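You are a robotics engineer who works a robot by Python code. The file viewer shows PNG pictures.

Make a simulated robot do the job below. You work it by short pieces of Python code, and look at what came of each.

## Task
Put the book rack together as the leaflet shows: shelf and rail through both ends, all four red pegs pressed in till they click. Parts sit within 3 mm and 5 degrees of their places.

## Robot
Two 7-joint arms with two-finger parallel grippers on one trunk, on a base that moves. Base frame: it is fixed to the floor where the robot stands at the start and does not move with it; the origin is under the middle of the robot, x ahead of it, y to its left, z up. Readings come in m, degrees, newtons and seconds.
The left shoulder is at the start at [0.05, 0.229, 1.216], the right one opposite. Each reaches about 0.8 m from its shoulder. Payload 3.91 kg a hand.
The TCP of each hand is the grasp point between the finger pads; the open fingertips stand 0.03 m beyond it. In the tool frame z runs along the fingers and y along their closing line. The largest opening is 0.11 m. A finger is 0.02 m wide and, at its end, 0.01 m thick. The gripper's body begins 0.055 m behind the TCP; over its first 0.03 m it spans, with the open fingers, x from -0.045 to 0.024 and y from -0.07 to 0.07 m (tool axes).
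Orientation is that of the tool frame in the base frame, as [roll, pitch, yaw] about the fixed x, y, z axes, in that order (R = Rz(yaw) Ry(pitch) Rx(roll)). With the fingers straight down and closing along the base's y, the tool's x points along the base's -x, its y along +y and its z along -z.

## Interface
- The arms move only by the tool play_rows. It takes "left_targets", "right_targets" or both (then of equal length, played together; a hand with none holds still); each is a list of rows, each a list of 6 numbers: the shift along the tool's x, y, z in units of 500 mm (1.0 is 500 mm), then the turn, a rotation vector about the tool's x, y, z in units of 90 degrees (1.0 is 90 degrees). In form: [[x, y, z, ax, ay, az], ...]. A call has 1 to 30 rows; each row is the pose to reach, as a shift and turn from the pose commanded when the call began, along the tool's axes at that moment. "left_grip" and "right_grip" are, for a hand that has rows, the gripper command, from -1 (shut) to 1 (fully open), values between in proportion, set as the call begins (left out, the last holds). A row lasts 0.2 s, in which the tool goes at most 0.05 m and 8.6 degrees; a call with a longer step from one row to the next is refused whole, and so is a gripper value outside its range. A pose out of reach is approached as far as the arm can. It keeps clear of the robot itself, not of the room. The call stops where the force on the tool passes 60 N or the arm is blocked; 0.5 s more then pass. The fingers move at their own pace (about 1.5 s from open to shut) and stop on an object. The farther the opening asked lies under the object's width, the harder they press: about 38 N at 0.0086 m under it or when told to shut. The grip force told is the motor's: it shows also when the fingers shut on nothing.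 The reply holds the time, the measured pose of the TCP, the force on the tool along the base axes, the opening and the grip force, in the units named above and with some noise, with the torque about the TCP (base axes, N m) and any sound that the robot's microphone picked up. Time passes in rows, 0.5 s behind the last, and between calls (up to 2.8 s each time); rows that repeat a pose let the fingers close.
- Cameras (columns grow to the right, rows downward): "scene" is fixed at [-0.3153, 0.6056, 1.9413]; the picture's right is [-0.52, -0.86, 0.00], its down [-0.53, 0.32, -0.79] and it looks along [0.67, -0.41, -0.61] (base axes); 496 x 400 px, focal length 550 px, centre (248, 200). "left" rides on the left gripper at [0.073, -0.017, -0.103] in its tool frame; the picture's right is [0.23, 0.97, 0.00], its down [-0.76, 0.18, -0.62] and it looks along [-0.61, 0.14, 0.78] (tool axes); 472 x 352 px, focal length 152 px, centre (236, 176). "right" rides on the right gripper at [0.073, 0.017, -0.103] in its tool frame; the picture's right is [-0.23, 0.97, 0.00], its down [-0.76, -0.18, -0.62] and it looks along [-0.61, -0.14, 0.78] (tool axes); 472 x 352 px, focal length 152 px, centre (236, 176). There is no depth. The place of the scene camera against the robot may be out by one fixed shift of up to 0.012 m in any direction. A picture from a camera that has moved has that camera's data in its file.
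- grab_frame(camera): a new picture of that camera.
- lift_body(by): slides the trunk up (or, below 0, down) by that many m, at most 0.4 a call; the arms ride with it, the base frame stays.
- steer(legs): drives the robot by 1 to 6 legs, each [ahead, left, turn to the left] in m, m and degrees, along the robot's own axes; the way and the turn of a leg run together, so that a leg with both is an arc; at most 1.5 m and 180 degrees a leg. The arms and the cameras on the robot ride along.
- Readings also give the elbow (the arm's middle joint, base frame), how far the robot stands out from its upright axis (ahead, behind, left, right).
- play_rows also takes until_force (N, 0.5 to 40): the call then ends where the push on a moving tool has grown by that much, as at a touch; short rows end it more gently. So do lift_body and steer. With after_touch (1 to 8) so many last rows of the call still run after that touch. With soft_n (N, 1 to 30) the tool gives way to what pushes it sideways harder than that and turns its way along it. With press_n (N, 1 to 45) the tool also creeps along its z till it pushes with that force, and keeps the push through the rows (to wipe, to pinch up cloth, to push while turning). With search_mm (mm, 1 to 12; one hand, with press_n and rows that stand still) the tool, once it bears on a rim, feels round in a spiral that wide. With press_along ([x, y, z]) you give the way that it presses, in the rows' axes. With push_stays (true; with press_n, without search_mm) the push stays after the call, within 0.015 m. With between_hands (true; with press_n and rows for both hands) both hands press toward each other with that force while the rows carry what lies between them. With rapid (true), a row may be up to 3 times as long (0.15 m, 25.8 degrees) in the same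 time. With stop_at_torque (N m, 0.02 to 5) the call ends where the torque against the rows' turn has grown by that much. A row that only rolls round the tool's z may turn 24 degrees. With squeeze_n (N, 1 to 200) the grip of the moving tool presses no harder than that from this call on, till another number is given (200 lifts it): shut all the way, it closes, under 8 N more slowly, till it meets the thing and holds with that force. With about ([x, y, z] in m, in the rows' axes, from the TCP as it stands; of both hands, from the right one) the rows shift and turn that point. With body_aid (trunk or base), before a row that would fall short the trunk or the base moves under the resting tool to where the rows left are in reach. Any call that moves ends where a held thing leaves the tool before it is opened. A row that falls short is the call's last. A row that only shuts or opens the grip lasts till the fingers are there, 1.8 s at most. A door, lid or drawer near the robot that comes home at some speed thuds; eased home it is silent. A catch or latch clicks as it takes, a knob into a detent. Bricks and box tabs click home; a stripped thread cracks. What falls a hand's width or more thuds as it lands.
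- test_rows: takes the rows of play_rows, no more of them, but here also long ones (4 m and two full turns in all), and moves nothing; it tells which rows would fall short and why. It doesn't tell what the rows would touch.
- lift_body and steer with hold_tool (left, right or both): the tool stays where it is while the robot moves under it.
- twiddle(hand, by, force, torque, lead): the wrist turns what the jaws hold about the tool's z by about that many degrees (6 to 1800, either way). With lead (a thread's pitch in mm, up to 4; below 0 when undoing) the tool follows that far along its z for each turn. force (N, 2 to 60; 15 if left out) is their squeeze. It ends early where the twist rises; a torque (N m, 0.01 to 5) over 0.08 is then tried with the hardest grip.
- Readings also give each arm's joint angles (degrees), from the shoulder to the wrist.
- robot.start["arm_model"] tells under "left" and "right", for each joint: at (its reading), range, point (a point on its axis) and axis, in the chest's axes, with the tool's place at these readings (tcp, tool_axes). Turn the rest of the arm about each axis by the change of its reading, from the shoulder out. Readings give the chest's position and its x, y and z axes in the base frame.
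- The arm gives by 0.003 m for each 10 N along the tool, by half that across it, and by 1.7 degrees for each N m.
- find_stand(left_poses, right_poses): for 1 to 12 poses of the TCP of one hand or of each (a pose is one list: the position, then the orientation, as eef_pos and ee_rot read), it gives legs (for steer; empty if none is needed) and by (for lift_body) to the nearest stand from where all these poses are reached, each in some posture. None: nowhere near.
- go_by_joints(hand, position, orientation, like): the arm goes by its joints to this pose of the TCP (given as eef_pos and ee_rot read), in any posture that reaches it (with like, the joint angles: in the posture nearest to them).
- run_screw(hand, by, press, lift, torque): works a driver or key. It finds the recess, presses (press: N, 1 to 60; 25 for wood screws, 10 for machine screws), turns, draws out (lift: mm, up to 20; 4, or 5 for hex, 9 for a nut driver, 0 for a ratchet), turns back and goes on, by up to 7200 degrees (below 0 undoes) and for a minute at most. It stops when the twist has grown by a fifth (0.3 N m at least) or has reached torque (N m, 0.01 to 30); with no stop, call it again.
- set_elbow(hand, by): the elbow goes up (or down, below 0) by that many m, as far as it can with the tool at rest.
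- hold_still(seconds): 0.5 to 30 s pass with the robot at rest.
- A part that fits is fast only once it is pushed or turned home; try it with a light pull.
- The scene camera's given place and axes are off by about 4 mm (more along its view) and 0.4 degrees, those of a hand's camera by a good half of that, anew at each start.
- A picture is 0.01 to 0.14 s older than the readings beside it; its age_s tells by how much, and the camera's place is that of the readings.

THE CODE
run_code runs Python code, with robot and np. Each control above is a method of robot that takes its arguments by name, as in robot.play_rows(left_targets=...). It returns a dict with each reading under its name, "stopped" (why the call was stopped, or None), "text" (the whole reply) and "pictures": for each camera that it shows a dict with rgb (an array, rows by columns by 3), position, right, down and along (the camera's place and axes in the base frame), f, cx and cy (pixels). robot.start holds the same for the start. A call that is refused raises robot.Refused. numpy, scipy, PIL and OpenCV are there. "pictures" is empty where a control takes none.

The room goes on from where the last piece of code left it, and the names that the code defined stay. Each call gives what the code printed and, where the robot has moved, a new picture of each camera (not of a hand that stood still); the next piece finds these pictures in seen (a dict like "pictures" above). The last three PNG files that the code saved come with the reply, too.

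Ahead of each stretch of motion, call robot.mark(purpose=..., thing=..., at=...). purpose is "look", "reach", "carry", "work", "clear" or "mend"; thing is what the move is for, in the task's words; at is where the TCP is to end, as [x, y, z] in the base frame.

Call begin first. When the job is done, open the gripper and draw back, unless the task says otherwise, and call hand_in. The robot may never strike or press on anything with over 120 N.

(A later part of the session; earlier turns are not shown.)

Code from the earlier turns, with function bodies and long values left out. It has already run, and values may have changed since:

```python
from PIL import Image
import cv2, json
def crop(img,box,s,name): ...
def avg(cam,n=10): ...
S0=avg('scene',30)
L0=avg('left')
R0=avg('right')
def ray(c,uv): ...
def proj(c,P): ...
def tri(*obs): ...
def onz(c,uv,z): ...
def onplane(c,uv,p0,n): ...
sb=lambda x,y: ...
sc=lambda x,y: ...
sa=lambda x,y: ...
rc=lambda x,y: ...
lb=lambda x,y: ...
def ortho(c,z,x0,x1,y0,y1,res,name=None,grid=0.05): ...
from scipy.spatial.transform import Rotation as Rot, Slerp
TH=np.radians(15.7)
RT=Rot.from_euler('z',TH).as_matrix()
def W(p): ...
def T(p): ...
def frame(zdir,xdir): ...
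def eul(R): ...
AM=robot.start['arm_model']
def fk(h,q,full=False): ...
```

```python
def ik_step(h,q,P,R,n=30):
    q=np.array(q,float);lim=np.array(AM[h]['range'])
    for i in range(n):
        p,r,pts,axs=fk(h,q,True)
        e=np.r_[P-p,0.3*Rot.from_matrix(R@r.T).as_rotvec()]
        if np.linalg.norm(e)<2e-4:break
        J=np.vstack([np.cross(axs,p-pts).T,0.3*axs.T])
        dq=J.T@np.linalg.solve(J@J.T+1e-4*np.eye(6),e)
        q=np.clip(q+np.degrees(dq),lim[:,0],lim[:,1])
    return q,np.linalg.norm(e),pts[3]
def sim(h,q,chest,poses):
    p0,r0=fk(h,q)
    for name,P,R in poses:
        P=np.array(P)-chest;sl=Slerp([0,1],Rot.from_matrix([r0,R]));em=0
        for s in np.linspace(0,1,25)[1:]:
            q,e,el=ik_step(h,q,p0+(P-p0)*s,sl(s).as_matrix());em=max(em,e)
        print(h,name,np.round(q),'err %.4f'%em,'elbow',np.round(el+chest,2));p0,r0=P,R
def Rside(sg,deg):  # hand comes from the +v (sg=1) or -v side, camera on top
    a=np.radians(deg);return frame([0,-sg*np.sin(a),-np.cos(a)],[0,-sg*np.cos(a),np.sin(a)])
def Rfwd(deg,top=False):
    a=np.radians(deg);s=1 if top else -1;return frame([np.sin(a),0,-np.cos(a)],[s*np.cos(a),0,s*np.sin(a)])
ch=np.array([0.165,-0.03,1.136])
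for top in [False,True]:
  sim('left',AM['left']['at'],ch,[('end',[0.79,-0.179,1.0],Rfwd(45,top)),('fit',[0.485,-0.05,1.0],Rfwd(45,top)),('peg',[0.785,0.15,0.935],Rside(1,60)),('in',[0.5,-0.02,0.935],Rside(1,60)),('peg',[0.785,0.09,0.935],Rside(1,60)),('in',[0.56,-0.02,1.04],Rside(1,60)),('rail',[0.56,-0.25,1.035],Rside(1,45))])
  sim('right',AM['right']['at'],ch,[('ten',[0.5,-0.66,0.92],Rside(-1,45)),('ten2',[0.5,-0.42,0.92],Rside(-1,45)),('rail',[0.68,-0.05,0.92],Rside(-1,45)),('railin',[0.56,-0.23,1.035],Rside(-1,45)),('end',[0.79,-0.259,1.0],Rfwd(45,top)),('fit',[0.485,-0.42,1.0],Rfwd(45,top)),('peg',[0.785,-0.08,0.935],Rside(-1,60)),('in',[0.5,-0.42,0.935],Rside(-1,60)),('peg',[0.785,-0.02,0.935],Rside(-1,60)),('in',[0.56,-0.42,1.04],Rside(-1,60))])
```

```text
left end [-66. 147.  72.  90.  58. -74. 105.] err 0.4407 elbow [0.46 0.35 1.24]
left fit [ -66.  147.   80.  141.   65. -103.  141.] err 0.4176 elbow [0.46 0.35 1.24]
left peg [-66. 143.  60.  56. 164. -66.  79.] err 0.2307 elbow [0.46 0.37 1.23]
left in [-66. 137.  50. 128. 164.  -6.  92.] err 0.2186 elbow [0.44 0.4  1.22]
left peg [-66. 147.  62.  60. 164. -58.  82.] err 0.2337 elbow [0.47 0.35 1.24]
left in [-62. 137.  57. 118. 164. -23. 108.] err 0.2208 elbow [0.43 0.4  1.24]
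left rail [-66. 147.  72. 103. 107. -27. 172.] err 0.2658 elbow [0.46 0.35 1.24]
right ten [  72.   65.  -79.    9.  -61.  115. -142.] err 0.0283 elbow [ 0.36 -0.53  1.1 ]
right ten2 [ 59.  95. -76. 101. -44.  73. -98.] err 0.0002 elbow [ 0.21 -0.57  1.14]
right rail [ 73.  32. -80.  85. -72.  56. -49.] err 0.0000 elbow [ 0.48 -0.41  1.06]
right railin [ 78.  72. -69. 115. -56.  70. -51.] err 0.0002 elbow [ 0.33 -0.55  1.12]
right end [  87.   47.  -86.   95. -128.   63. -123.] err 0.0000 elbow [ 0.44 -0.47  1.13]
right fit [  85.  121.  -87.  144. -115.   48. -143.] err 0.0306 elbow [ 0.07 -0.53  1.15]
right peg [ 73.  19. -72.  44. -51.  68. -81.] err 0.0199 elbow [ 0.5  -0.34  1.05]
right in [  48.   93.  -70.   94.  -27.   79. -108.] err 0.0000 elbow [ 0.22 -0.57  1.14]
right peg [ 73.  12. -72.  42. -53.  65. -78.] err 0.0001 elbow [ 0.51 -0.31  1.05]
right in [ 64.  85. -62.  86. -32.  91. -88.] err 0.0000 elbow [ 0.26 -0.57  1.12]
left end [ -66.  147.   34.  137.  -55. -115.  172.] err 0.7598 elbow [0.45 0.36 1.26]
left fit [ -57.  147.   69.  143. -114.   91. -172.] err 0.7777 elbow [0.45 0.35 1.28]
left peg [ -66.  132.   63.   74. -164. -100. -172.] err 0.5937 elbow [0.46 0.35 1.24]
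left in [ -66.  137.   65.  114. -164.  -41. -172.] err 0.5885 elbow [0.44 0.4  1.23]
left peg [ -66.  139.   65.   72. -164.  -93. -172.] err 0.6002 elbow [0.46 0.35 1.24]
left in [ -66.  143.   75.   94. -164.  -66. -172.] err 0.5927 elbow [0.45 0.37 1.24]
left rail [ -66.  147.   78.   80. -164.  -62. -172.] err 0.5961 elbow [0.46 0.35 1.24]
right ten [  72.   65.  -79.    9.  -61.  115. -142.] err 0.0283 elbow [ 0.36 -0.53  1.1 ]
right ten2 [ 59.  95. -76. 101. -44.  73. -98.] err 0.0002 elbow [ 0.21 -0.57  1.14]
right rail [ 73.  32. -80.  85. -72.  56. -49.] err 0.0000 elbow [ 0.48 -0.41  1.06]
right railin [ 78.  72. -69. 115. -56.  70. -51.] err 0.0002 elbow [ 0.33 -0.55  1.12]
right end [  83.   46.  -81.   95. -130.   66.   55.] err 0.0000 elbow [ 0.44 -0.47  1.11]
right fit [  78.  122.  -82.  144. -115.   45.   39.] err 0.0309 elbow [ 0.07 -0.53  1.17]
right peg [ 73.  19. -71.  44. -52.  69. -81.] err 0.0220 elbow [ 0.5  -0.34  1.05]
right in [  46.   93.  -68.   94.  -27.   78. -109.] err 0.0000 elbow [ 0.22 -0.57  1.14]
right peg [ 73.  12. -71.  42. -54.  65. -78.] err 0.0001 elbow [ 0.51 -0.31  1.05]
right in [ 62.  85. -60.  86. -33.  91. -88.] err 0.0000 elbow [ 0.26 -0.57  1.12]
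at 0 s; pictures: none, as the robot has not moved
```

```python
robot.mark(purpose='reach',thing='first end',at=list(W([0.586,0.44,1.06])))
r=robot.steer(legs=[[0.203,-0.06,15.7]]);print(r['text'])
R1=avg('right',6);L1=avg('left',6);S1=avg('scene',6)
crop(R1['rgb'],(0,0,472,352),2.5,'a.png')
```

```text
time: 4.9
left_eef_pos: [0.42, 0.5594, 1.1504]
left_ee_rot: [179.9, 0.0, -173.4]
left_wrist_force: [0.0, 0.2, -0.5]
left_moment: [0.0, 0.02, -0.01]
left_width: 0.1101
left_finger_force: 0.1
left_joint angles: [-14.9, 110.3, 16.4, 83.8, 109.4, -92.7, -0.2]
left_elbow: [0.1257, 0.5027, 1.3202]
right_eef_pos: [0.4243, -0.1268, 1.1658]
right_ee_rot: [179.9, 0.0, -173.3]
right_wrist_force: [0.0, 0.0, -0.1]
right_moment: [-0.02, 0.02, 0.01]
right_width: 0.1097
right_finger_force: 0.1
right_joint angles: [93.0, 41.1, -62.8, 125.0, -70.4, 112.1, -91.7]
right_elbow: [0.4261, -0.4014, 1.2375]
trunk travel left (down, up): [-0.436, 0.067]
robot x, y, heading: [0.0829, -0.0191, 6.9]
stands out: [0.442, 0.295, 0.608, 0.488]
chest position: [0.0875, -0.0189, 1.2148]
chest axes: [[0.9934, 0.115, 0.0], [-0.115, 0.9934, 0.0], [0.0, 0.0, 1.0]]
stops so far: 1
stopped in leg 1: the robot was blocked (the scanner: something stands in the base's way); the commanded pose is now the measured one
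at 5 s; pictures: scene, right, left, a.png
```

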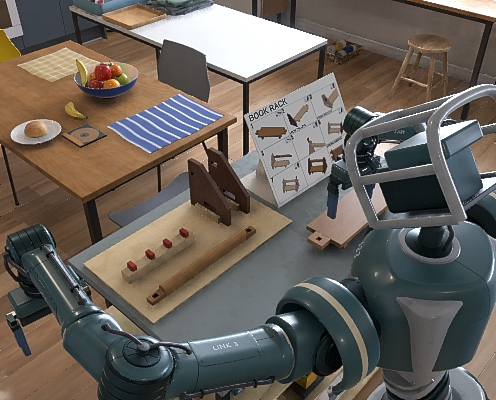

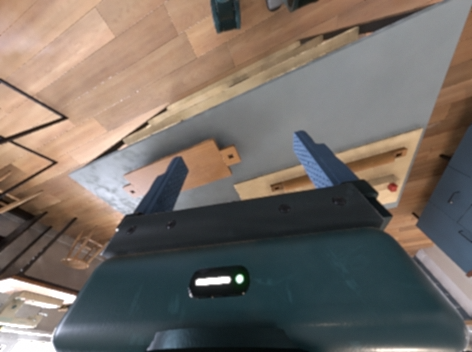

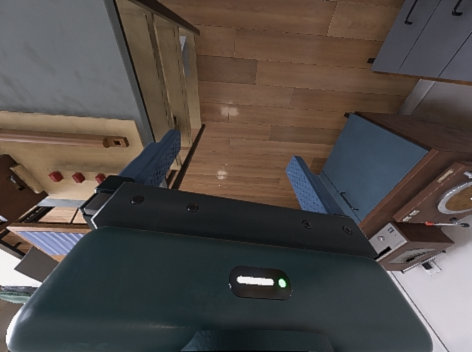

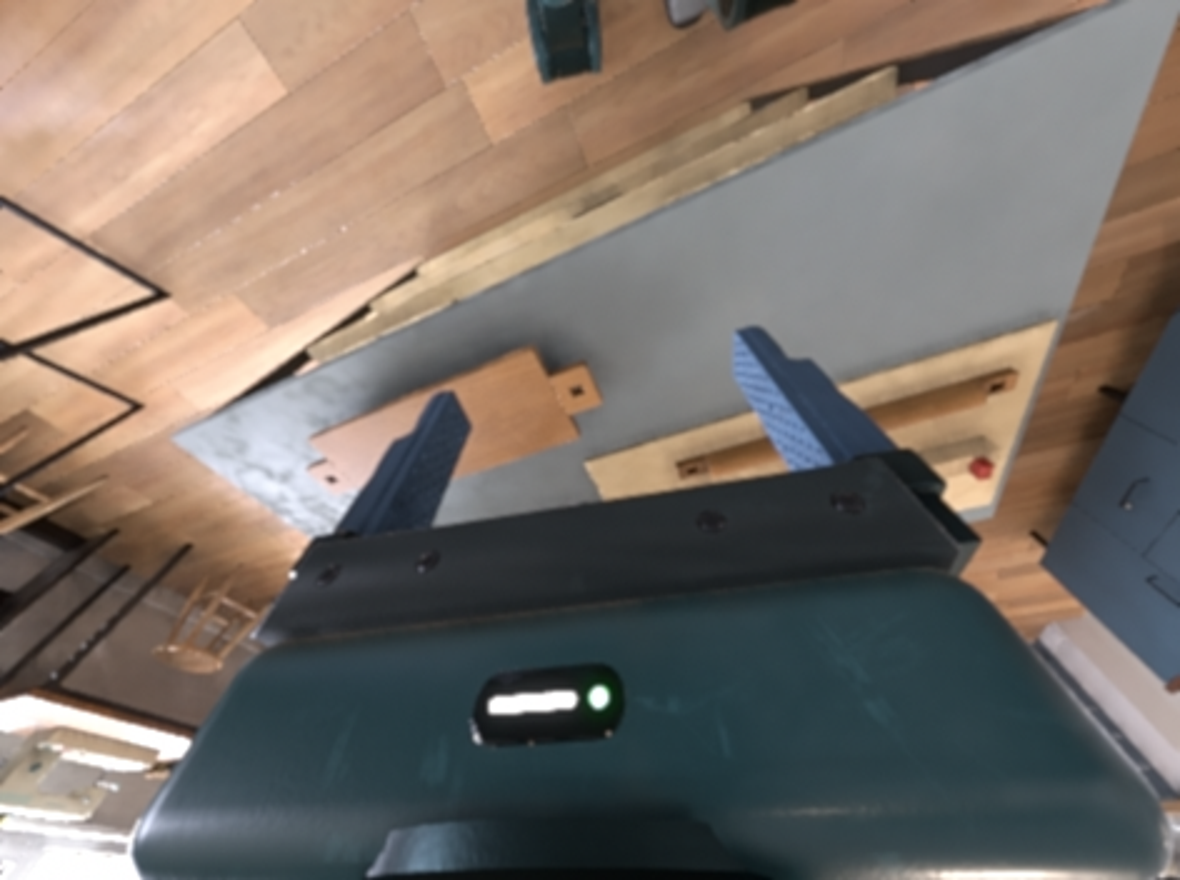

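```python
def TC(c):
    d=dict(c)
    for k in ['position','right','down','along']: d[k]=T(c[k])
    return d
s0,s1,l0,l1,r0,r1=[TC(c) for c in (S0,S1,L0,L1,R0,R1)]
def zoom(c,box,s,name=None,lines=(),gamma=1.0,tick=5,pts=()):
    x0,y0,x1,y1=box
    im=np.array(Image.fromarray(c['rgb']).crop(box).resize((int((x1-x0)*s),int((y1-y0)*s)),Image.BICUBIC))
    if gamma!=1: im=(255*(im/255.)**gamma).astype(np.uint8)
    for x in range(int(np.ceil(x0/tick))*tick,x1,tick):
        cv2.line(im,(int((x-x0)*s),0),(int((x-x0)*s),6),(255,255,0),1)
        if x%(2*tick)==0: cv2.putText(im,str(x),(int((x-x0)*s)-10,18),0,0.38,(255,255,0),1)
    for y in range(int(np.ceil(y0/tick))*tick,y1,tick):
        cv2.line(im,(0,int((y-y0)*s)),(6,int((y-y0)*s)),(255,255,0),1)
        if y%(2*tick)==0: cv2.putText(im,str(y),(8,int((y-y0)*s)+4),0,0.38,(255,255,0),1)
    for ln in lines:
        P,col=(ln if isinstance(ln,tuple) else (ln,(0,255,0)))
        P=np.array(P)
        if ((P-c['position'])@c['along']).min()<0.005: continue
        uv=((proj(c,P)-[x0,y0])*s-0.5)*16
        cv2.polylines(im,[uv.round().astype(np.int32)],False,col,1,cv2.LINE_AA,4)
    for P in pts:
        uv=(proj(c,P)-[x0,y0])*s;cv2.drawMarker(im,(int(uv[0]),int(uv[1])),(0,255,255),0,9,1)
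    if name: Image.fromarray(im).save(name)
    return im
zoom(s0,(180,140,260,232),12,'a.png',gamma=0.6);zoom(l0,(0,175,90,265),12,'b.png',gamma=0.6);zoom(l1,(0,120,140,220),8,'c.png',gamma=0.7);
```

```text
at 5 s; pictures: a.png, b.png, c.png
```

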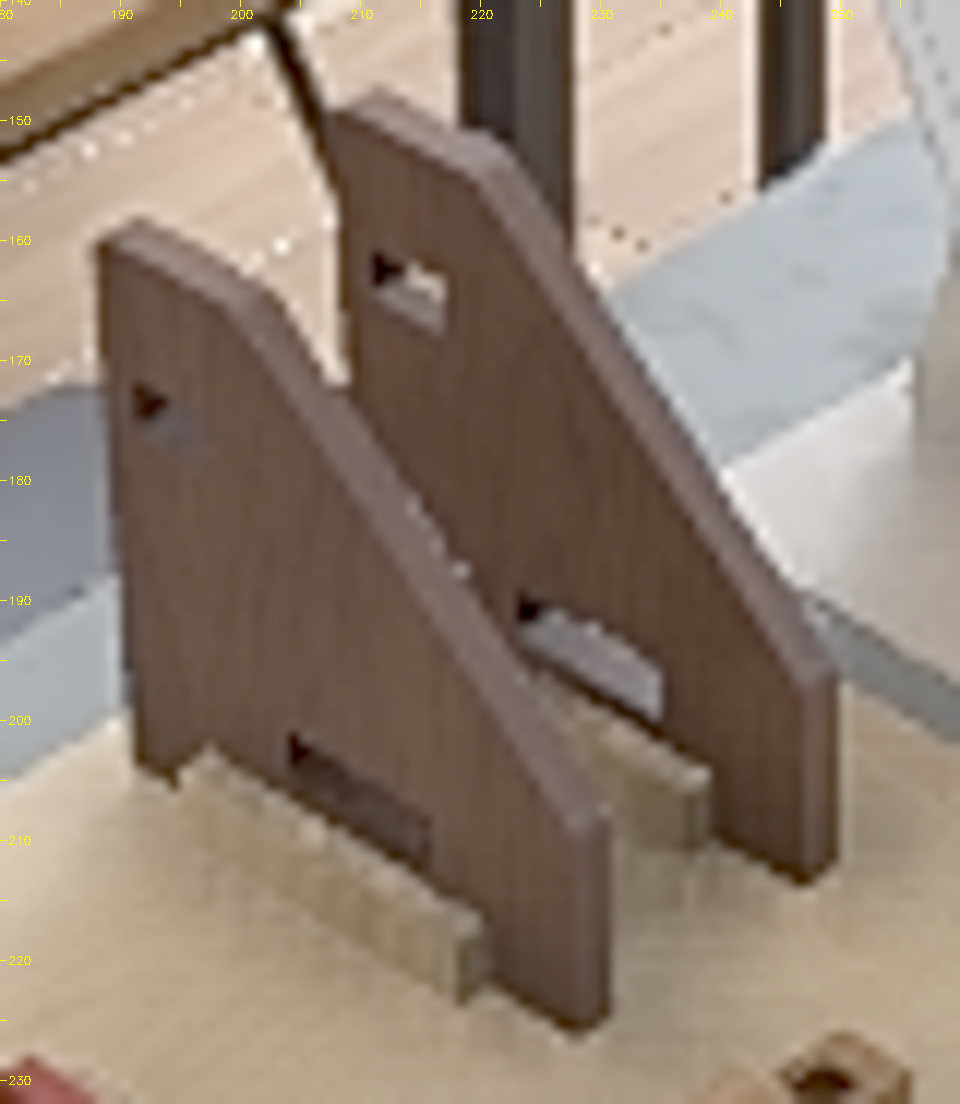

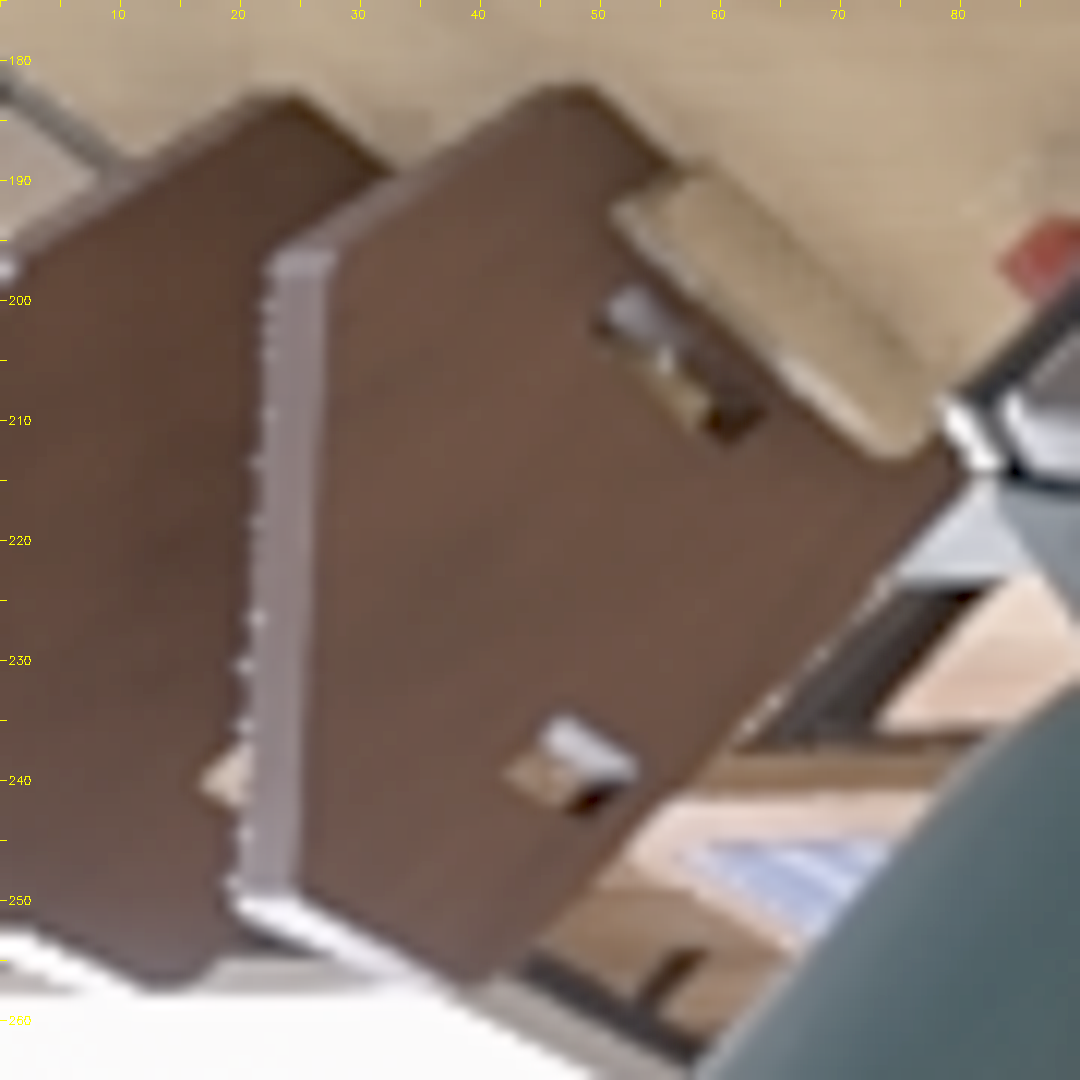

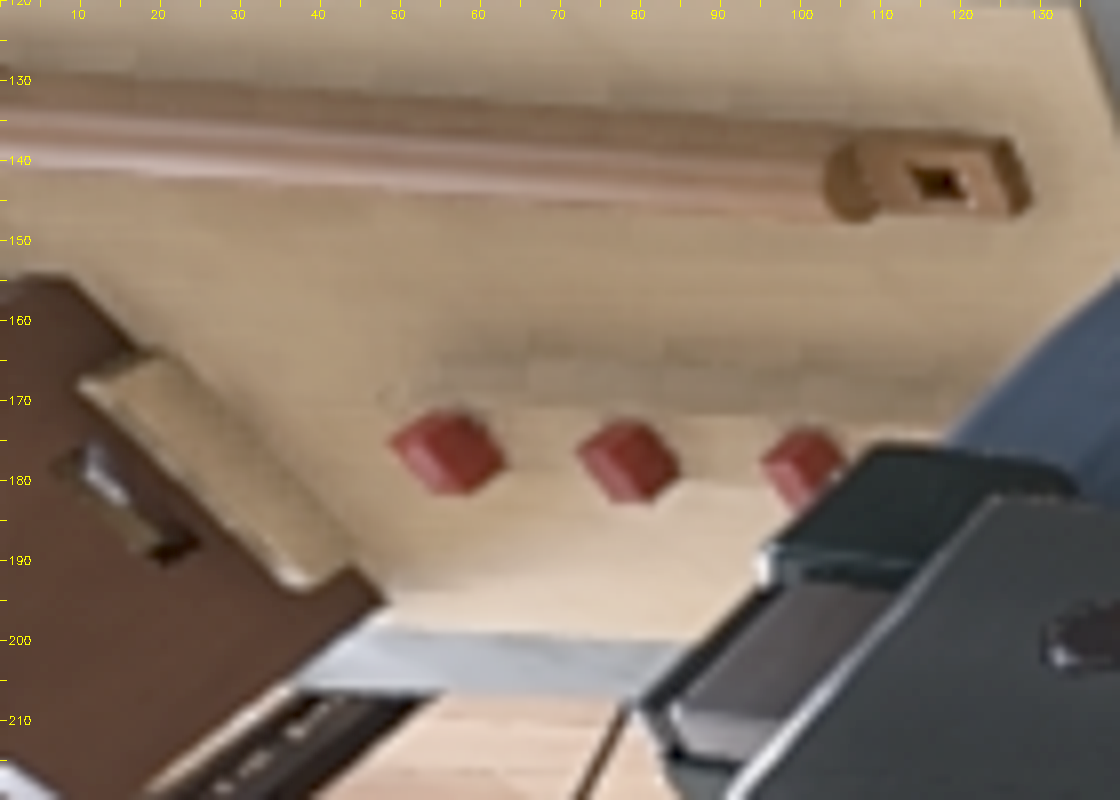

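```python
za=lambda x,y:np.array([x/12+180,y/12+140]);zb=lambda x,y:np.array([x/12,y/12+175]);zc=lambda x,y:np.array([x/8,y/8+120])
E={'fb':((578,1040),(590,82),(68,273)),'ft':((574,833),(332,262),None),'tf':((228,314),(298,893),None),'tr':((96,243),(478,994),None),'rb':((135,766),(985,470),(388,602)),
 'sl_rt':((288,728),(728,447),(165,565)),'sl_fb':((432,868),(637,283),(98,440)),'up_rt':((133,380),(583,818),None),'up_fb':((207,466),(562,713),None)}
for k,(a,b,c) in E.items():
    o=[(s0,za(*a)),(l0,zb(*b))]+([(l1,zc(*c))] if c else [])
    P,e=tri(*o);print(k,P,e,onplane(s0,za(*a),[0,-0.185,0],np.array([0,1.,0])))
print('fb on mat',onz(s0,za(578,1040),0.883),onz(s0,za(135,766),0.883),onz(s0,za(610,1018),0.883),onz(s0,za(806,888),0.883))
print('fb on mat L',onz(l0,zb(590,82),0.883),onz(l1,zc(68,273),0.883),onz(l1,zc(388,602),0.883))
print('rail hole',tri((s0,sb(427,828)),(r0,rc(1076,516)),(l1,zc(938,183)),(r1,(997/2.5,384/2.5))))
print('mat',tri((s0,sb(420,968)),(r0,rc(1150,428)),(l1,zc(1076,8)),(r1,(1059/2.5,321/2.5))))
print('peg4',tri((s0,sb(571,514)),(l1,zc(449,453))),'peg3',tri((s0,sb(487,566)),(l1,zc(629,462))))
zoom(r1,(110,125,250,215),8,'a.png');zoom(s1,(295,180,385,260),12,'b.png');zoom(s0,(115,215,265,315),8,'c.png');
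```

```text
fb [ 0.7335 -0.1807  0.8951] [array([0.1, 0.2]), array([0.6, 0.2]), array([-0.8, -0.1])] [ 0.7384 -0.185   0.8901]
ft [ 0.7342 -0.1821  0.9583] [array([0.1, 0.2]), array([0. , 0.3])] [ 0.7377 -0.185   0.9554]
tf [ 0.8423 -0.1811  1.0554] [array([0.9, 0.8]), array([0.5, 1.2])] [ 0.8507 -0.185   1.0521]
tr [ 0.8894 -0.1801  1.0559] [array([0.5, 0.4]), array([0.3, 0.6])] [ 0.8977 -0.185   1.0509]
rb [ 0.8864 -0.1753  0.9008] [array([0.1, 0.1]), array([0.9, 0.1]), array([-1.1, -0. ])] [ 0.8989 -0.185   0.8888]
sl_rt [ 0.8315 -0.1813  0.9368] [array([0.6, 0.7]), array([0.8, 0.6]), array([-0.8,  0.2])] [ 0.8384 -0.185   0.9335]
sl_fb [ 0.7817 -0.1799  0.9228] [array([0.2, 0.1]), array([0.9, 0.7]), array([-0.9, -0.7])] [ 0.7881 -0.185   0.9166]
up_rt [ 0.8786 -0.1809  1.019 ] [array([1. , 0.8]), array([0.5, 1.1])] [ 0.8878 -0.185   1.0152]
up_fb [ 0.8553 -0.1825  1.0036] [array([0.9, 0.8]), array([0.4, 1.1])] [ 0.8622 -0.185   1.0018]
fb on mat [ 0.7443 -0.1908  0.883 ] [ 0.9046 -0.1897  0.883 ] [ 0.7444 -0.2021  0.883 ] [ 0.7437 -0.272   0.883 ]
fb on mat L [ 0.742 -0.202  0.883] [ 0.7425 -0.1995  0.883 ] [ 0.9068 -0.2019  0.883 ]
rail hole (array([0.6782, 0.1333, 0.8987]), [array([ 1. , -0.9]), array([ 0. , -1.2]), array([1. , 0.7]), array([0.2, 0.5])])
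mat (array([0.6241, 0.1863, 0.8841]), [array([ 0.3, -1.5]), array([ 0.2, -0.9]), array([0.8, 0.9]), array([-0.2, -0.8])])
peg4 (array([ 0.7735, -0.0488,  0.9321]), [array([0.1, 0.1]), array([-0. ,  0.2])]) peg3 (array([0.7717, 0.0128, 0.9347]), [array([0.2, 0.3]), array([-0.1,  0.4])])
at 5 s; pictures: a.png, b.png, c.png
```

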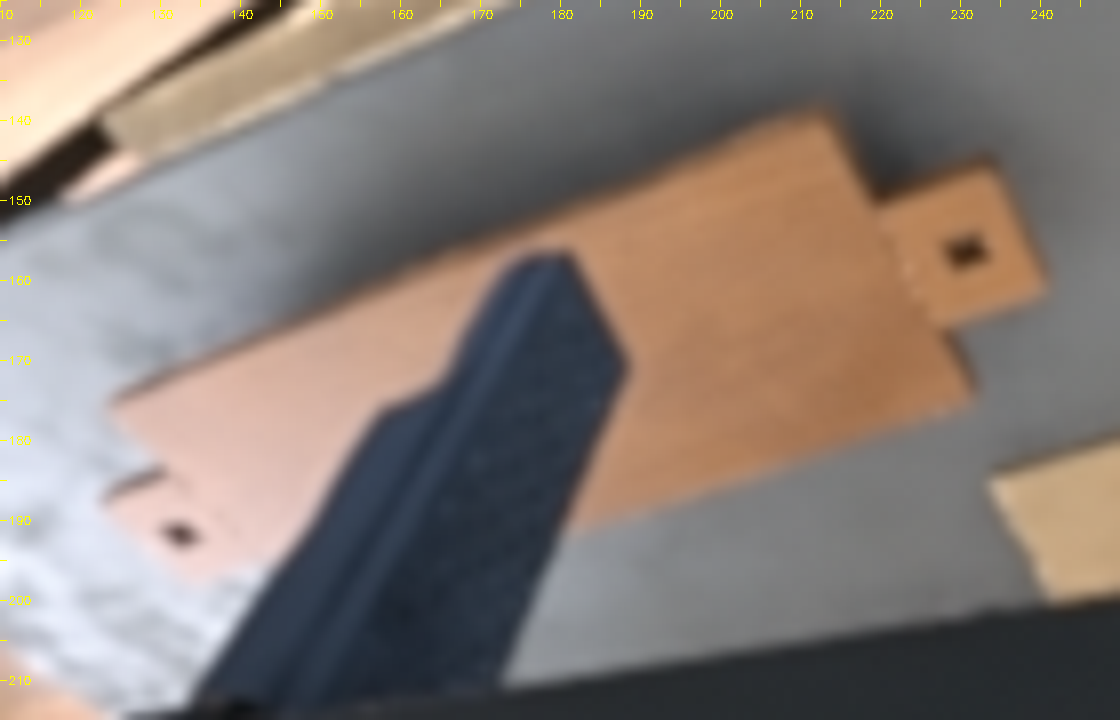

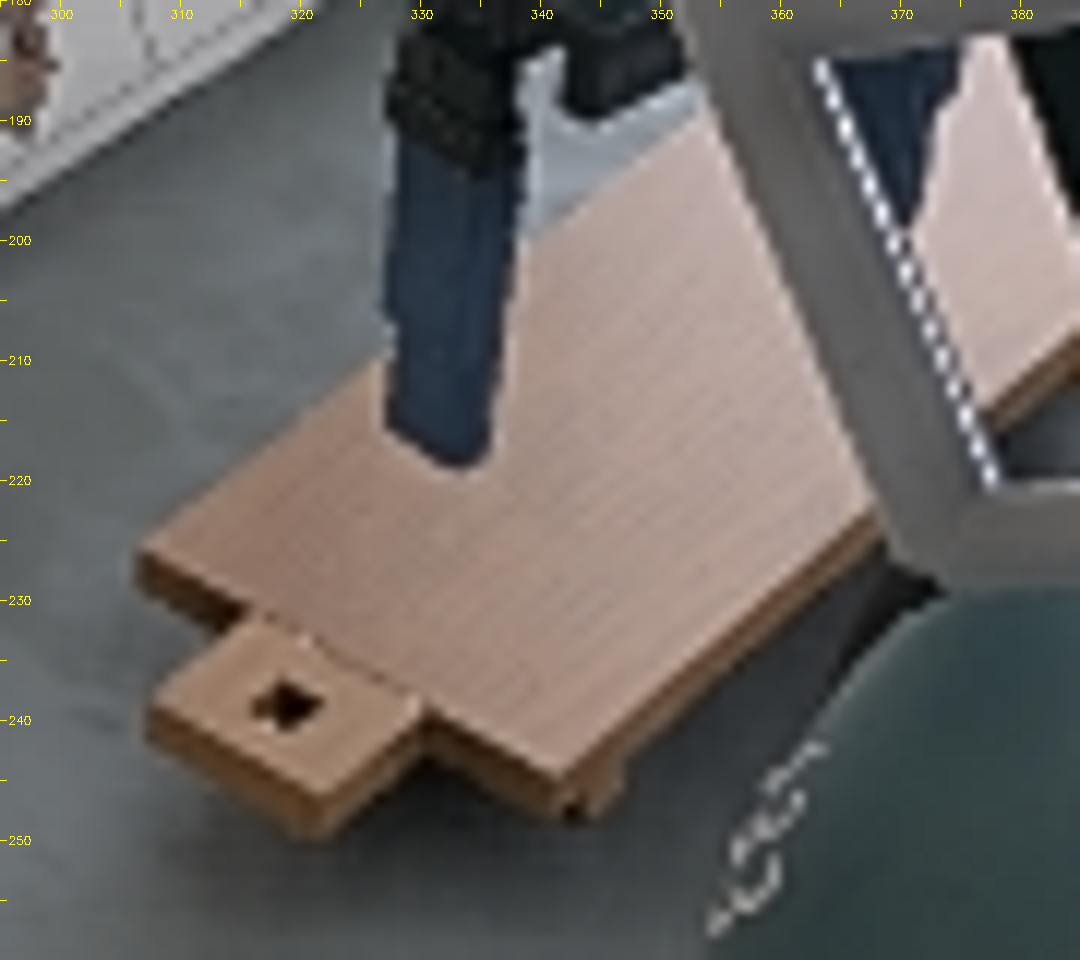

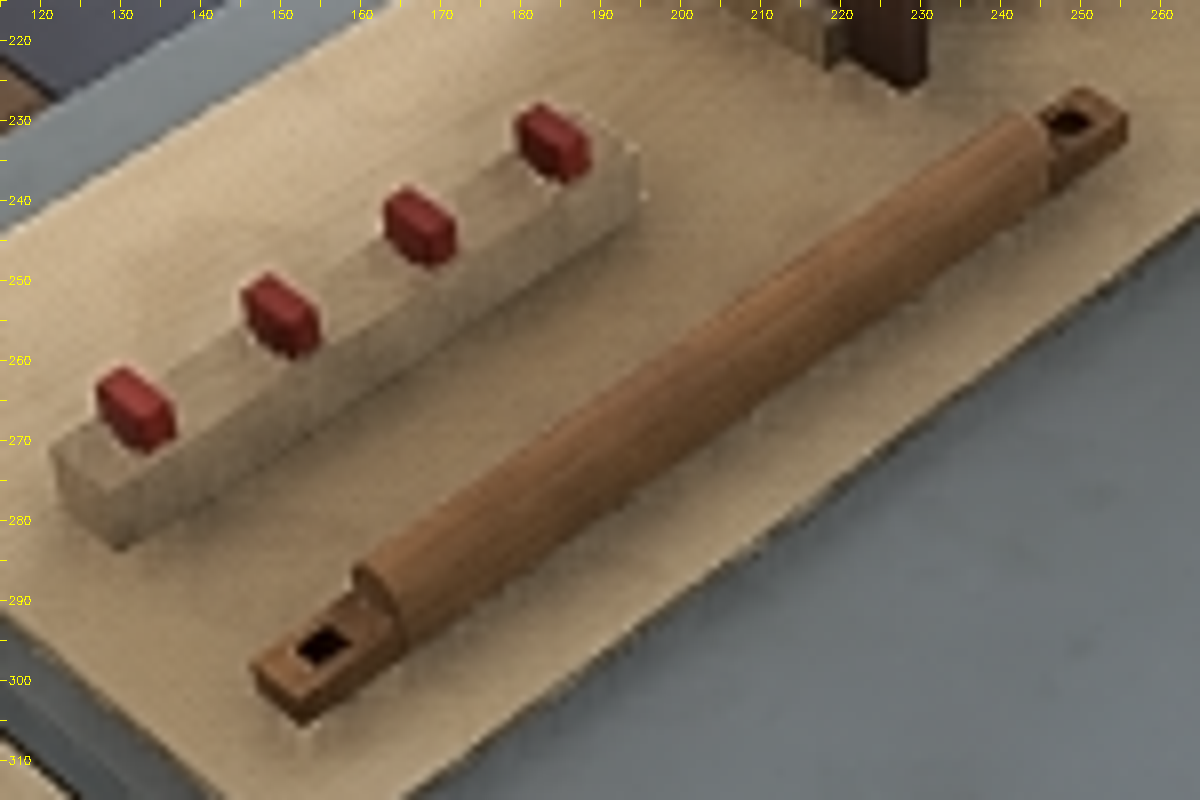

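```python
last=r
def pose(h,r=None):
    r=r or last
    return T(r[h+'_eef_pos']),RT.T@Rot.from_euler('xyz',r[h+'_ee_rot'],degrees=True).as_matrix()
def chest(r=None):
    r=r or last
    return T(r['chest position']),RT.T@np.array(r['chest axes']).T
def path(p0,R0,wps,step=0.04,ang=7.5,n=None,smooth=0.0,ease=True):
    Ps=[np.array(p0,float)]+[np.array(w[0],float) for w in wps];Rs=[R0]+[w[1] for w in wps]
    L=[max(np.linalg.norm(Ps[i+1]-Ps[i])/step,np.degrees(Rot.from_matrix(Rs[i].T@Rs[i+1]).magnitude())/ang,1e-3) for i in range(len(wps))]
    s=np.r_[0,np.cumsum(L)];N=n or max(1,int(np.ceil(s[-1]+(1.0 if ease and s[-1]>1.5 else 0))))
    w=np.ones(N)
    if ease and N>2: w[0]=w[-1]=0.5
    ts=np.clip(np.cumsum(w)/w.sum()*s[-1],0,s[-1]);sl=Slerp(s,Rot.from_matrix(Rs));Ps=np.array(Ps)
    out=[]
    for t in ts:
        k=min(smooth,t,s[-1]-t);tt=t+np.linspace(-k,k,7)
        out.append((np.array([np.interp(tt,s,Ps[:,j]).mean() for j in range(3)]),sl(t).as_matrix()))
    return out
def rows(p0,R0,ps):
    return [[float(x) for x in np.r_[R0.T@(p-p0)/0.5,np.degrees(Rot.from_matrix(R0.T@R).as_rotvec())/90]] for p,R in ps]
print([robot.grab_frame(camera='left')['pictures']['left']['position'] for i in range(4)])
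Rz=lambda d:Rot.from_euler('z',d,degrees=True).as_matrix()
Rx=lambda d:Rot.from_euler('x',d,degrees=True).as_matrix()
Ry=lambda d:Rot.from_euler('y',d,degrees=True).as_matrix()
cp,cR=chest();cL=np.array([0.07,-0.10,1.126]);RL=Rz(-40)
Pg=np.array([0.775,-0.205,1.11]);Rg=Rfwd(25)
Pn=cp+cR@RL.T@(Pg-cL);Rn=cR@RL.T@Rg;print(Pn)
p,R=pose('left')
print(robot.test_rows(left_targets=rows(p,R,path(p,R,[(Pn,Rn)])))['text'])
for q0 in [[85,40,-85,60,52,-63,57],[85,40,-85,60,-128,63,-123]]:
    q,e,el=ik_step('left',q0,RL.T@(Pg-cL),RL.T@Rg,100);print(q,e,el)
    for s in np.linspace(0,1,6): print(fk('left',np.array(AM['left']['at'])*(1-s)+q*s)[0])
```

```text
[array([0.349 , 0.5351, 1.2527]), array([0.349 , 0.5351, 1.2527]), array([0.349 , 0.5351, 1.2527]), array([0.349 , 0.5351, 1.2527])]
[0.738  0.2301 1.1988]
every row is in reach
[101.2007  42.999  -78.7283  68.0221  67.6927 -99.0587  59.9772] 5.8401137211699765e-05 [0.2848 0.4261 0.0505]
[ 0.3967  0.5378 -0.0657]
[ 0.3668  0.5907 -0.1133]
[ 0.394   0.5755 -0.1717]
[ 0.4676  0.5143 -0.1869]
[ 0.5503  0.4384 -0.1344]
[ 0.6075  0.3727 -0.016 ]
[ 101.1889   42.9882  -78.7305   67.9833 -112.3165   99.0227 -120.0429] 5.8125573023509695e-05 [0.2848 0.426  0.0505]
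[ 0.3967  0.5378 -0.0657]
[ 0.4654  0.7053 -0.0432]
[0.5508 0.6855 0.0173]
[0.6265 0.4818 0.0254]
[ 0.6282  0.3235 -0.0493]
[ 0.6075  0.3727 -0.016 ]
at 5 s; pictures: scene
```

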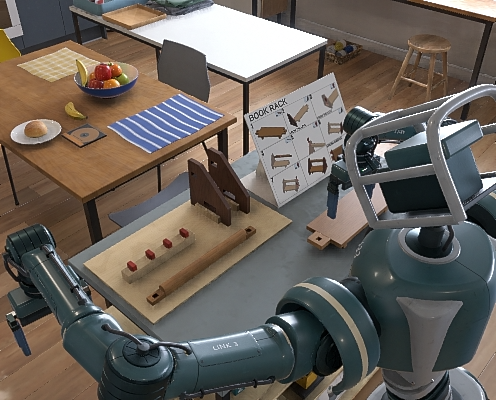

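```python
def simS(h,q,c,Rc,poses):
    p0,r0=fk(h,q)
    for name,P,R in poses:
        P=Rc.T@(np.array(P)-c);R=Rc.T@R;sl=Slerp([0,1],Rot.from_matrix([r0,R]));em=0
        for s in np.linspace(0,1,25)[1:]:
            q,e,el=ik_step(h,q,p0+(P-p0)*s,sl(s).as_matrix());em=max(em,e)
        print(h,name,np.round(q),'err %.4f'%em,'elbow',np.round(Rc@el+c,2));p0,r0=P,R
seq=[('end',[0.82,-0.205,1.0],Rfwd(25)),('fit',[0.50,-0.315,1.0],Rfwd(25)),('peg',[0.785,0.15,0.935],Rside(1,60)),('in',[0.5,-0.275,0.935],Rside(1,60)),('rail',[0.68,0.0,0.92],Rside(1,40)),('railin',[0.55,-0.43,1.03],Rside(1,40)),('peg',[0.785,0.09,0.935],Rside(1,60)),('in',[0.55,-0.275,1.04],Rside(1,60))]
simS('left',[101,43,-79,68,68,-99,60],cL,RL,seq)
simS('left',[101,43,-79,68,-112,99,-120],cL,RL,seq)
simS('right',AM['right']['at'],cL,RL,[('hold',[0.48,-0.5,0.945],Rfwd(10)),('rail',[0.54,-0.57,1.02],Rfwd(60)@Rz(90))])
```

```text
left end [ 91.  43. -82.  61.  65. -85.  58.] err 0.0000 elbow [0.57 0.04 1.13]
left fit [  90.   26.  -81.  107.   69. -110.  115.] err 0.0000 elbow [ 0.55 -0.05  1.13]
left peg [ 60.  79. -77.  27. 160. -95.  72.] err 0.0001 elbow [0.5  0.23 1.09]
left in [ 14.  45. -19. 128.  61. -55. 172.] err 0.0321 elbow [0.45 0.16 0.92]
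left rail [-20.  68.  30.  97. 103. -76. 124.] err 0.0000 elbow [0.43 0.28 1.02]
left railin [ 57.  11. -27.  90.  49. -95. 172.] err 0.0044 elbow [ 0.49 -0.09  0.98]
left peg [  27.   57.   26.   46.   91. -104.   94.] err 0.0001 elbow [0.49 0.19 0.99]
left in [ 30.  29.  -3. 122.  67. -85. 168.] err 0.0000 elbow [0.47 0.06 0.9 ]
left end [  91.   43.  -82.   61. -115.   85. -122.] err 0.0000 elbow [0.57 0.04 1.13]
left fit [  90.   26.  -81.  107. -111.  110.  -65.] err 0.0000 elbow [ 0.55 -0.05  1.13]
left peg [  60.   79.  -77.   27.  -20.   95. -108.] err 0.0001 elbow [0.5  0.23 1.09]
left in [  52.   68.  -68.  128. -123.   28.   16.] err 0.0001 elbow [0.52 0.19 1.05]
left rail [ 56.  98. -71.  97. -49.  53. -68.] err 0.0000 elbow [0.44 0.29 1.14]
left railin [  81.   32.  -68.   90. -102.   67.    6.] err 0.0000 elbow [ 0.56 -0.02  1.09]
left peg [  47.   82.  -58.   46.  -25.   83. -100.] err 0.0001 elbow [0.49 0.24 1.09]
left in [ 58.  68. -52. 122. -95.  43.  -1.] err 0.0000 elbow [0.53 0.18 1.07]
right hold [  83.   15.  -76.   70. -103.   89. -167.] err 0.0000 elbow [ 0.15 -0.55  1.09]
right rail [  67.   26.  -55.   81. -120.   49.  -85.] err 0.0000 elbow [ 0.09 -0.57  1.02]
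at 5 s; pictures: none, as the robot has not moved
```

```python
def show(r,hs=('left','right')):
    global last
    last=r
    for h in hs:
        if h+'_eef_pos' not in r: continue
        p,R=pose(h,r)
        print(h,'p',p,'z',R[:,2].round(3),'y',R[:,1].round(3),'F',T(r[h+'_wrist_force']).round(1),'M',T(r[h+'_moment']).round(2),'w',r[h+'_width'],'g',r[h+'_finger_force'],'\n   q',np.round(r[h+'_joint angles']),'elb',T(r[h+'_elbow']).round(2))
    c,cR=chest(r)
    ex=[l for l in r['text'].split('\n') if not l.startswith(('left_','right_','chest','stands','robot x','trunk','time'))]
    print('t',r['time'],'chest',c,'psi %.1f'%np.degrees(np.arctan2(cR[1,0],cR[0,0])),ex)
def mark(purpose,thing,at): robot.mark(purpose=purpose,thing=thing,at=[float(x) for x in W(at)])
def cam(n,k=6): return TC(avg(n,k))
mark('reach','first end',Pn)
show(robot.go_by_joints(hand='left',position=list(W(Pn)),orientation=list(eul(RT@Rn)),like=[101,43,-79,68,-112,99,-120]))
l2=cam('left');s2=cam('scene')
zoom(l2,(0,0,472,260),2.5,'a.png',tick=10);
```

```text
left p [0.7381 0.2293 1.1991] z [ 0.362  0.215 -0.907] y [-0.513  0.858 -0.002] F [ 0.4 -0.  -0.2] M [ 0.    0.01 -0.01] w 0.1101 g 0.1 
   q [ 102.   43.  -80.   68. -112.   98. -120.] elb [0.43 0.34 1.27]
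right p [ 0.3741 -0.237   1.1658] z [ 0.     0.002 -1.   ] y [0.156 0.988 0.002] F [ 0.2 -1.1 -0.8] M [ 0.01 -0.02  0.03] w 0.1097 g 0.1 
   q [ 93.  41. -63. 125. -70. 112. -92.] elb [ 0.3  -0.5   1.24]
t 11.1 chest [ 0.0791 -0.0419  1.2149] psi -9.1 ['stops so far: 1']
at 11 s; pictures: scene, left, a.png
```

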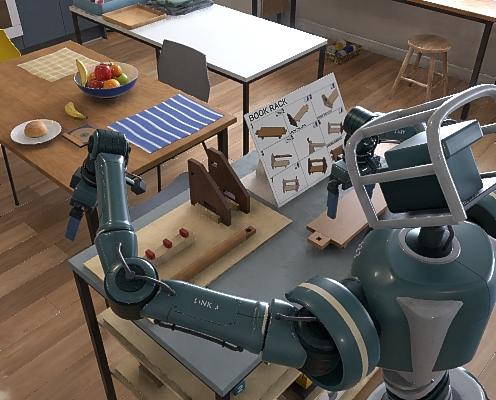

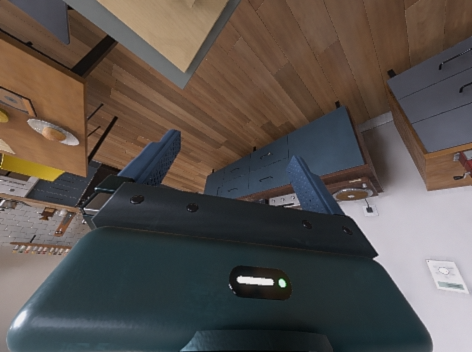

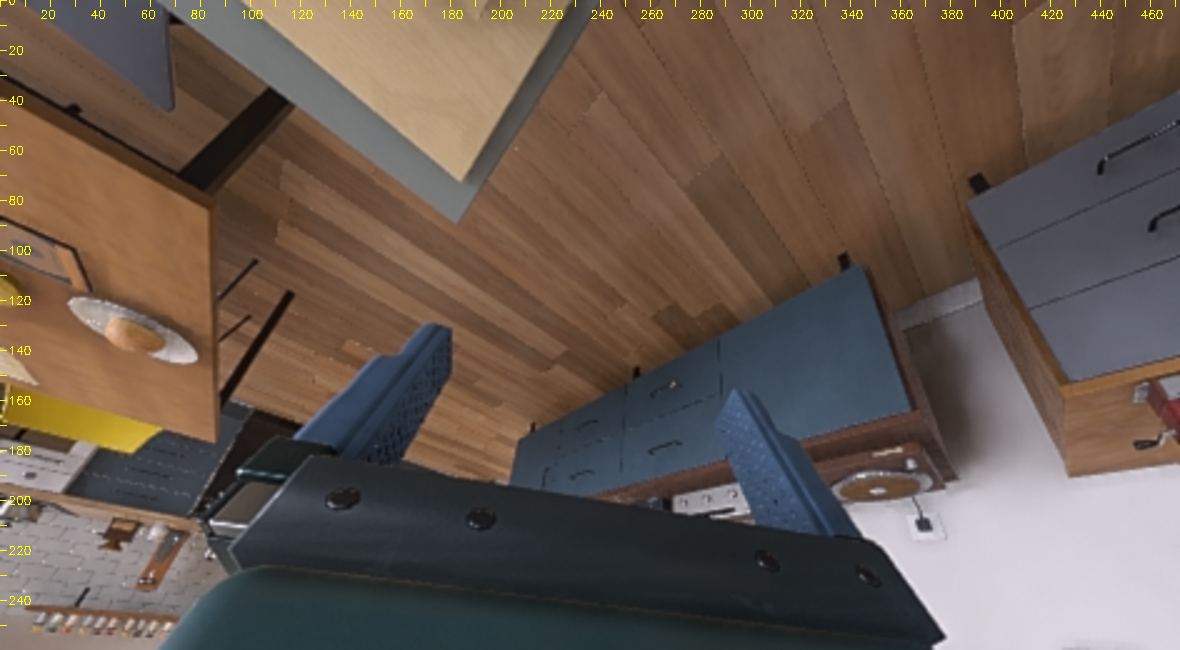

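```python
mark('reach','first end',[0.765,-0.22,1.12])
show(robot.steer(legs=[[0.005,-0.040,-34.0]]))
l3=cam('left');r3=cam('right')
if not last['stopped']:
    show(robot.lift_body(by=-0.08))
l4=cam('left');r4=cam('right');s4=cam('scene')
zoom(l3,(0,0,472,260),2.5,'a.png',tick=10);zoom(l4,(0,0,472,260),2.5,'b.png',tick=10);
```

```text
left p [ 0.7648 -0.2199  1.1987] z [ 0.425 -0.02  -0.905] y [0.05  0.999 0.002] F [ 0.1  0.3 -0.3] M [-0.01  0.    0.  ] w 0.1101 g 0.1 
   q [ 102.   43.  -80.   68. -112.   98. -120.] elb [0.56 0.04 1.27]
right p [ 0.2033 -0.4053  1.1672] z [ 0.002  0.    -1.   ] y [0.681 0.733 0.002] F [-0.1 -0.4  1.2] M [ 0.03 -0.01  0.  ] w 0.1097 g 0.0 
   q [ 93.  41. -63. 125. -70. 112. -92.] elb [-0.   -0.59  1.24]
t 13.4 chest [ 0.0663 -0.0807  1.2159] psi -42.9 ['stops so far: 1']
left p [ 0.7658 -0.2206  1.1196] z [ 0.425 -0.025 -0.905] y [ 0.055  0.998 -0.002] F [-1. -0.  0.] M [-0.02 -0.06  0.03] w 0.1101 g 0.1 
   q [ 101.   43.  -79.   68. -112.   99. -120.] elb [0.57 0.04 1.19]
right p [ 0.2034 -0.4056  1.0883] z [ 0.002  0.    -1.   ] y [0.681 0.733 0.002] F [-0.9 -0.  -0.3] M [-0.02  0.02 -0.02] w 0.1097 g 0.1 
   q [ 93.  41. -63. 125. -70. 112. -92.] elb [-0.   -0.59  1.16]
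t 14.9 chest [ 0.0667 -0.0806  1.1365] psi -42.9 ['stops so far: 1']
at 15 s; pictures: scene, right, left, a.png, b.png
```

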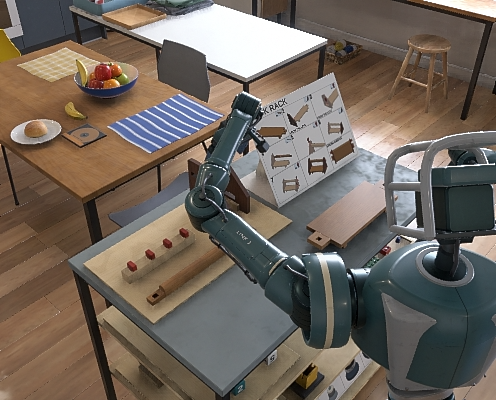

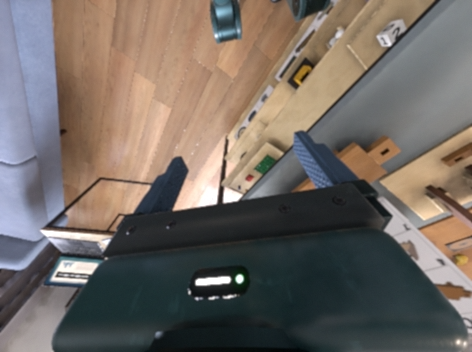

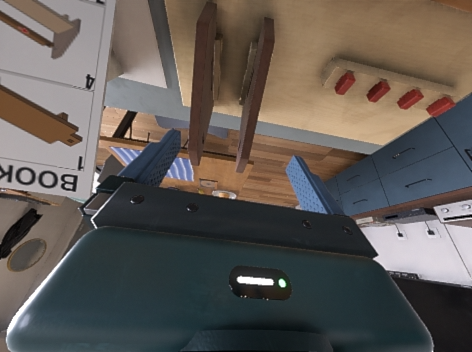

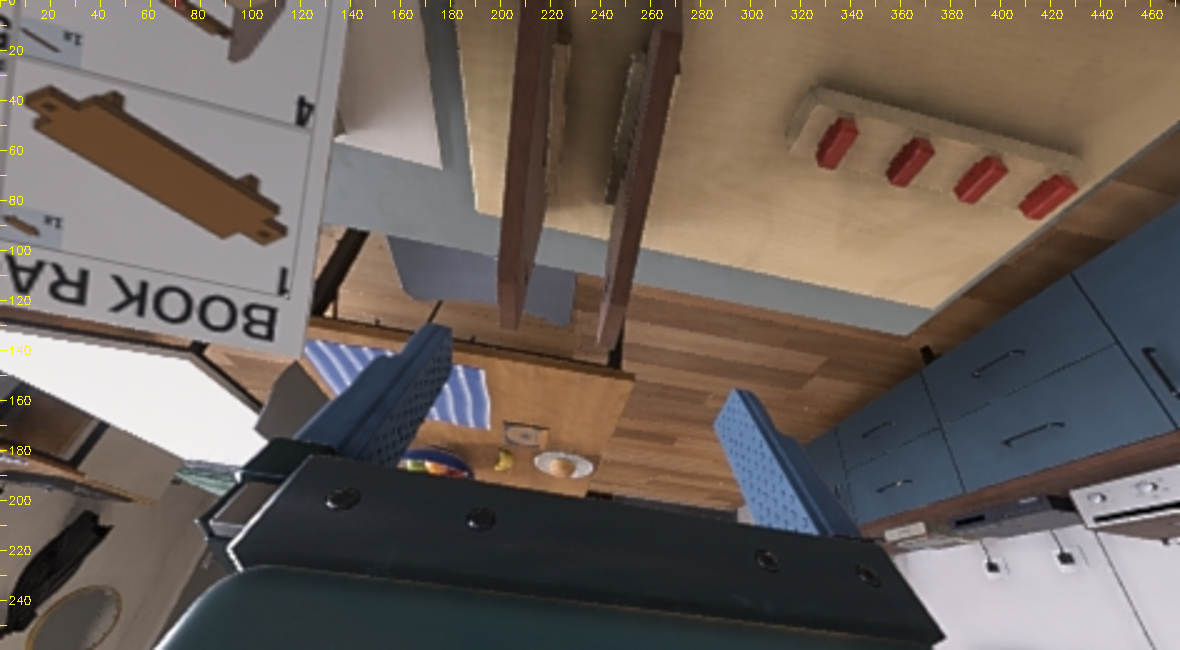

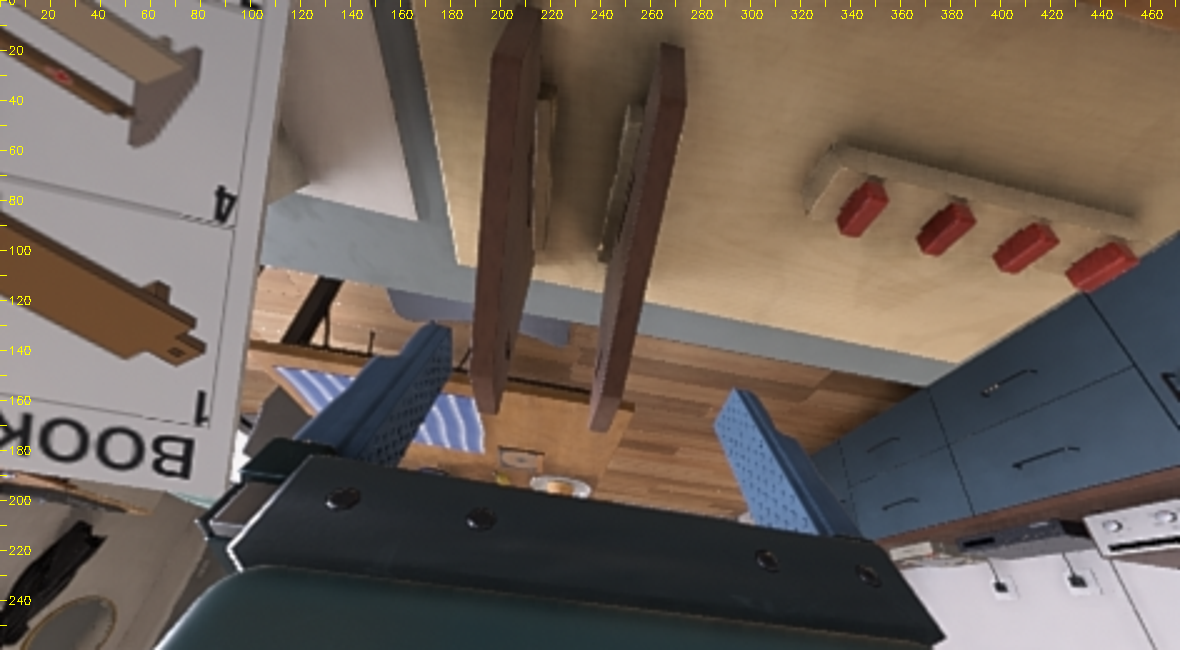

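```python
zoom(l4,(170,0,290,180),7,'a.png',gamma=0.6);zoom(l4,(315,45,465,155),8,'b.png',gamma=0.7);zoom(l3,(305,25,445,140),8,'c.png',gamma=0.7);
```

```text
at 15 s; pictures: a.png, b.png, c.png
```

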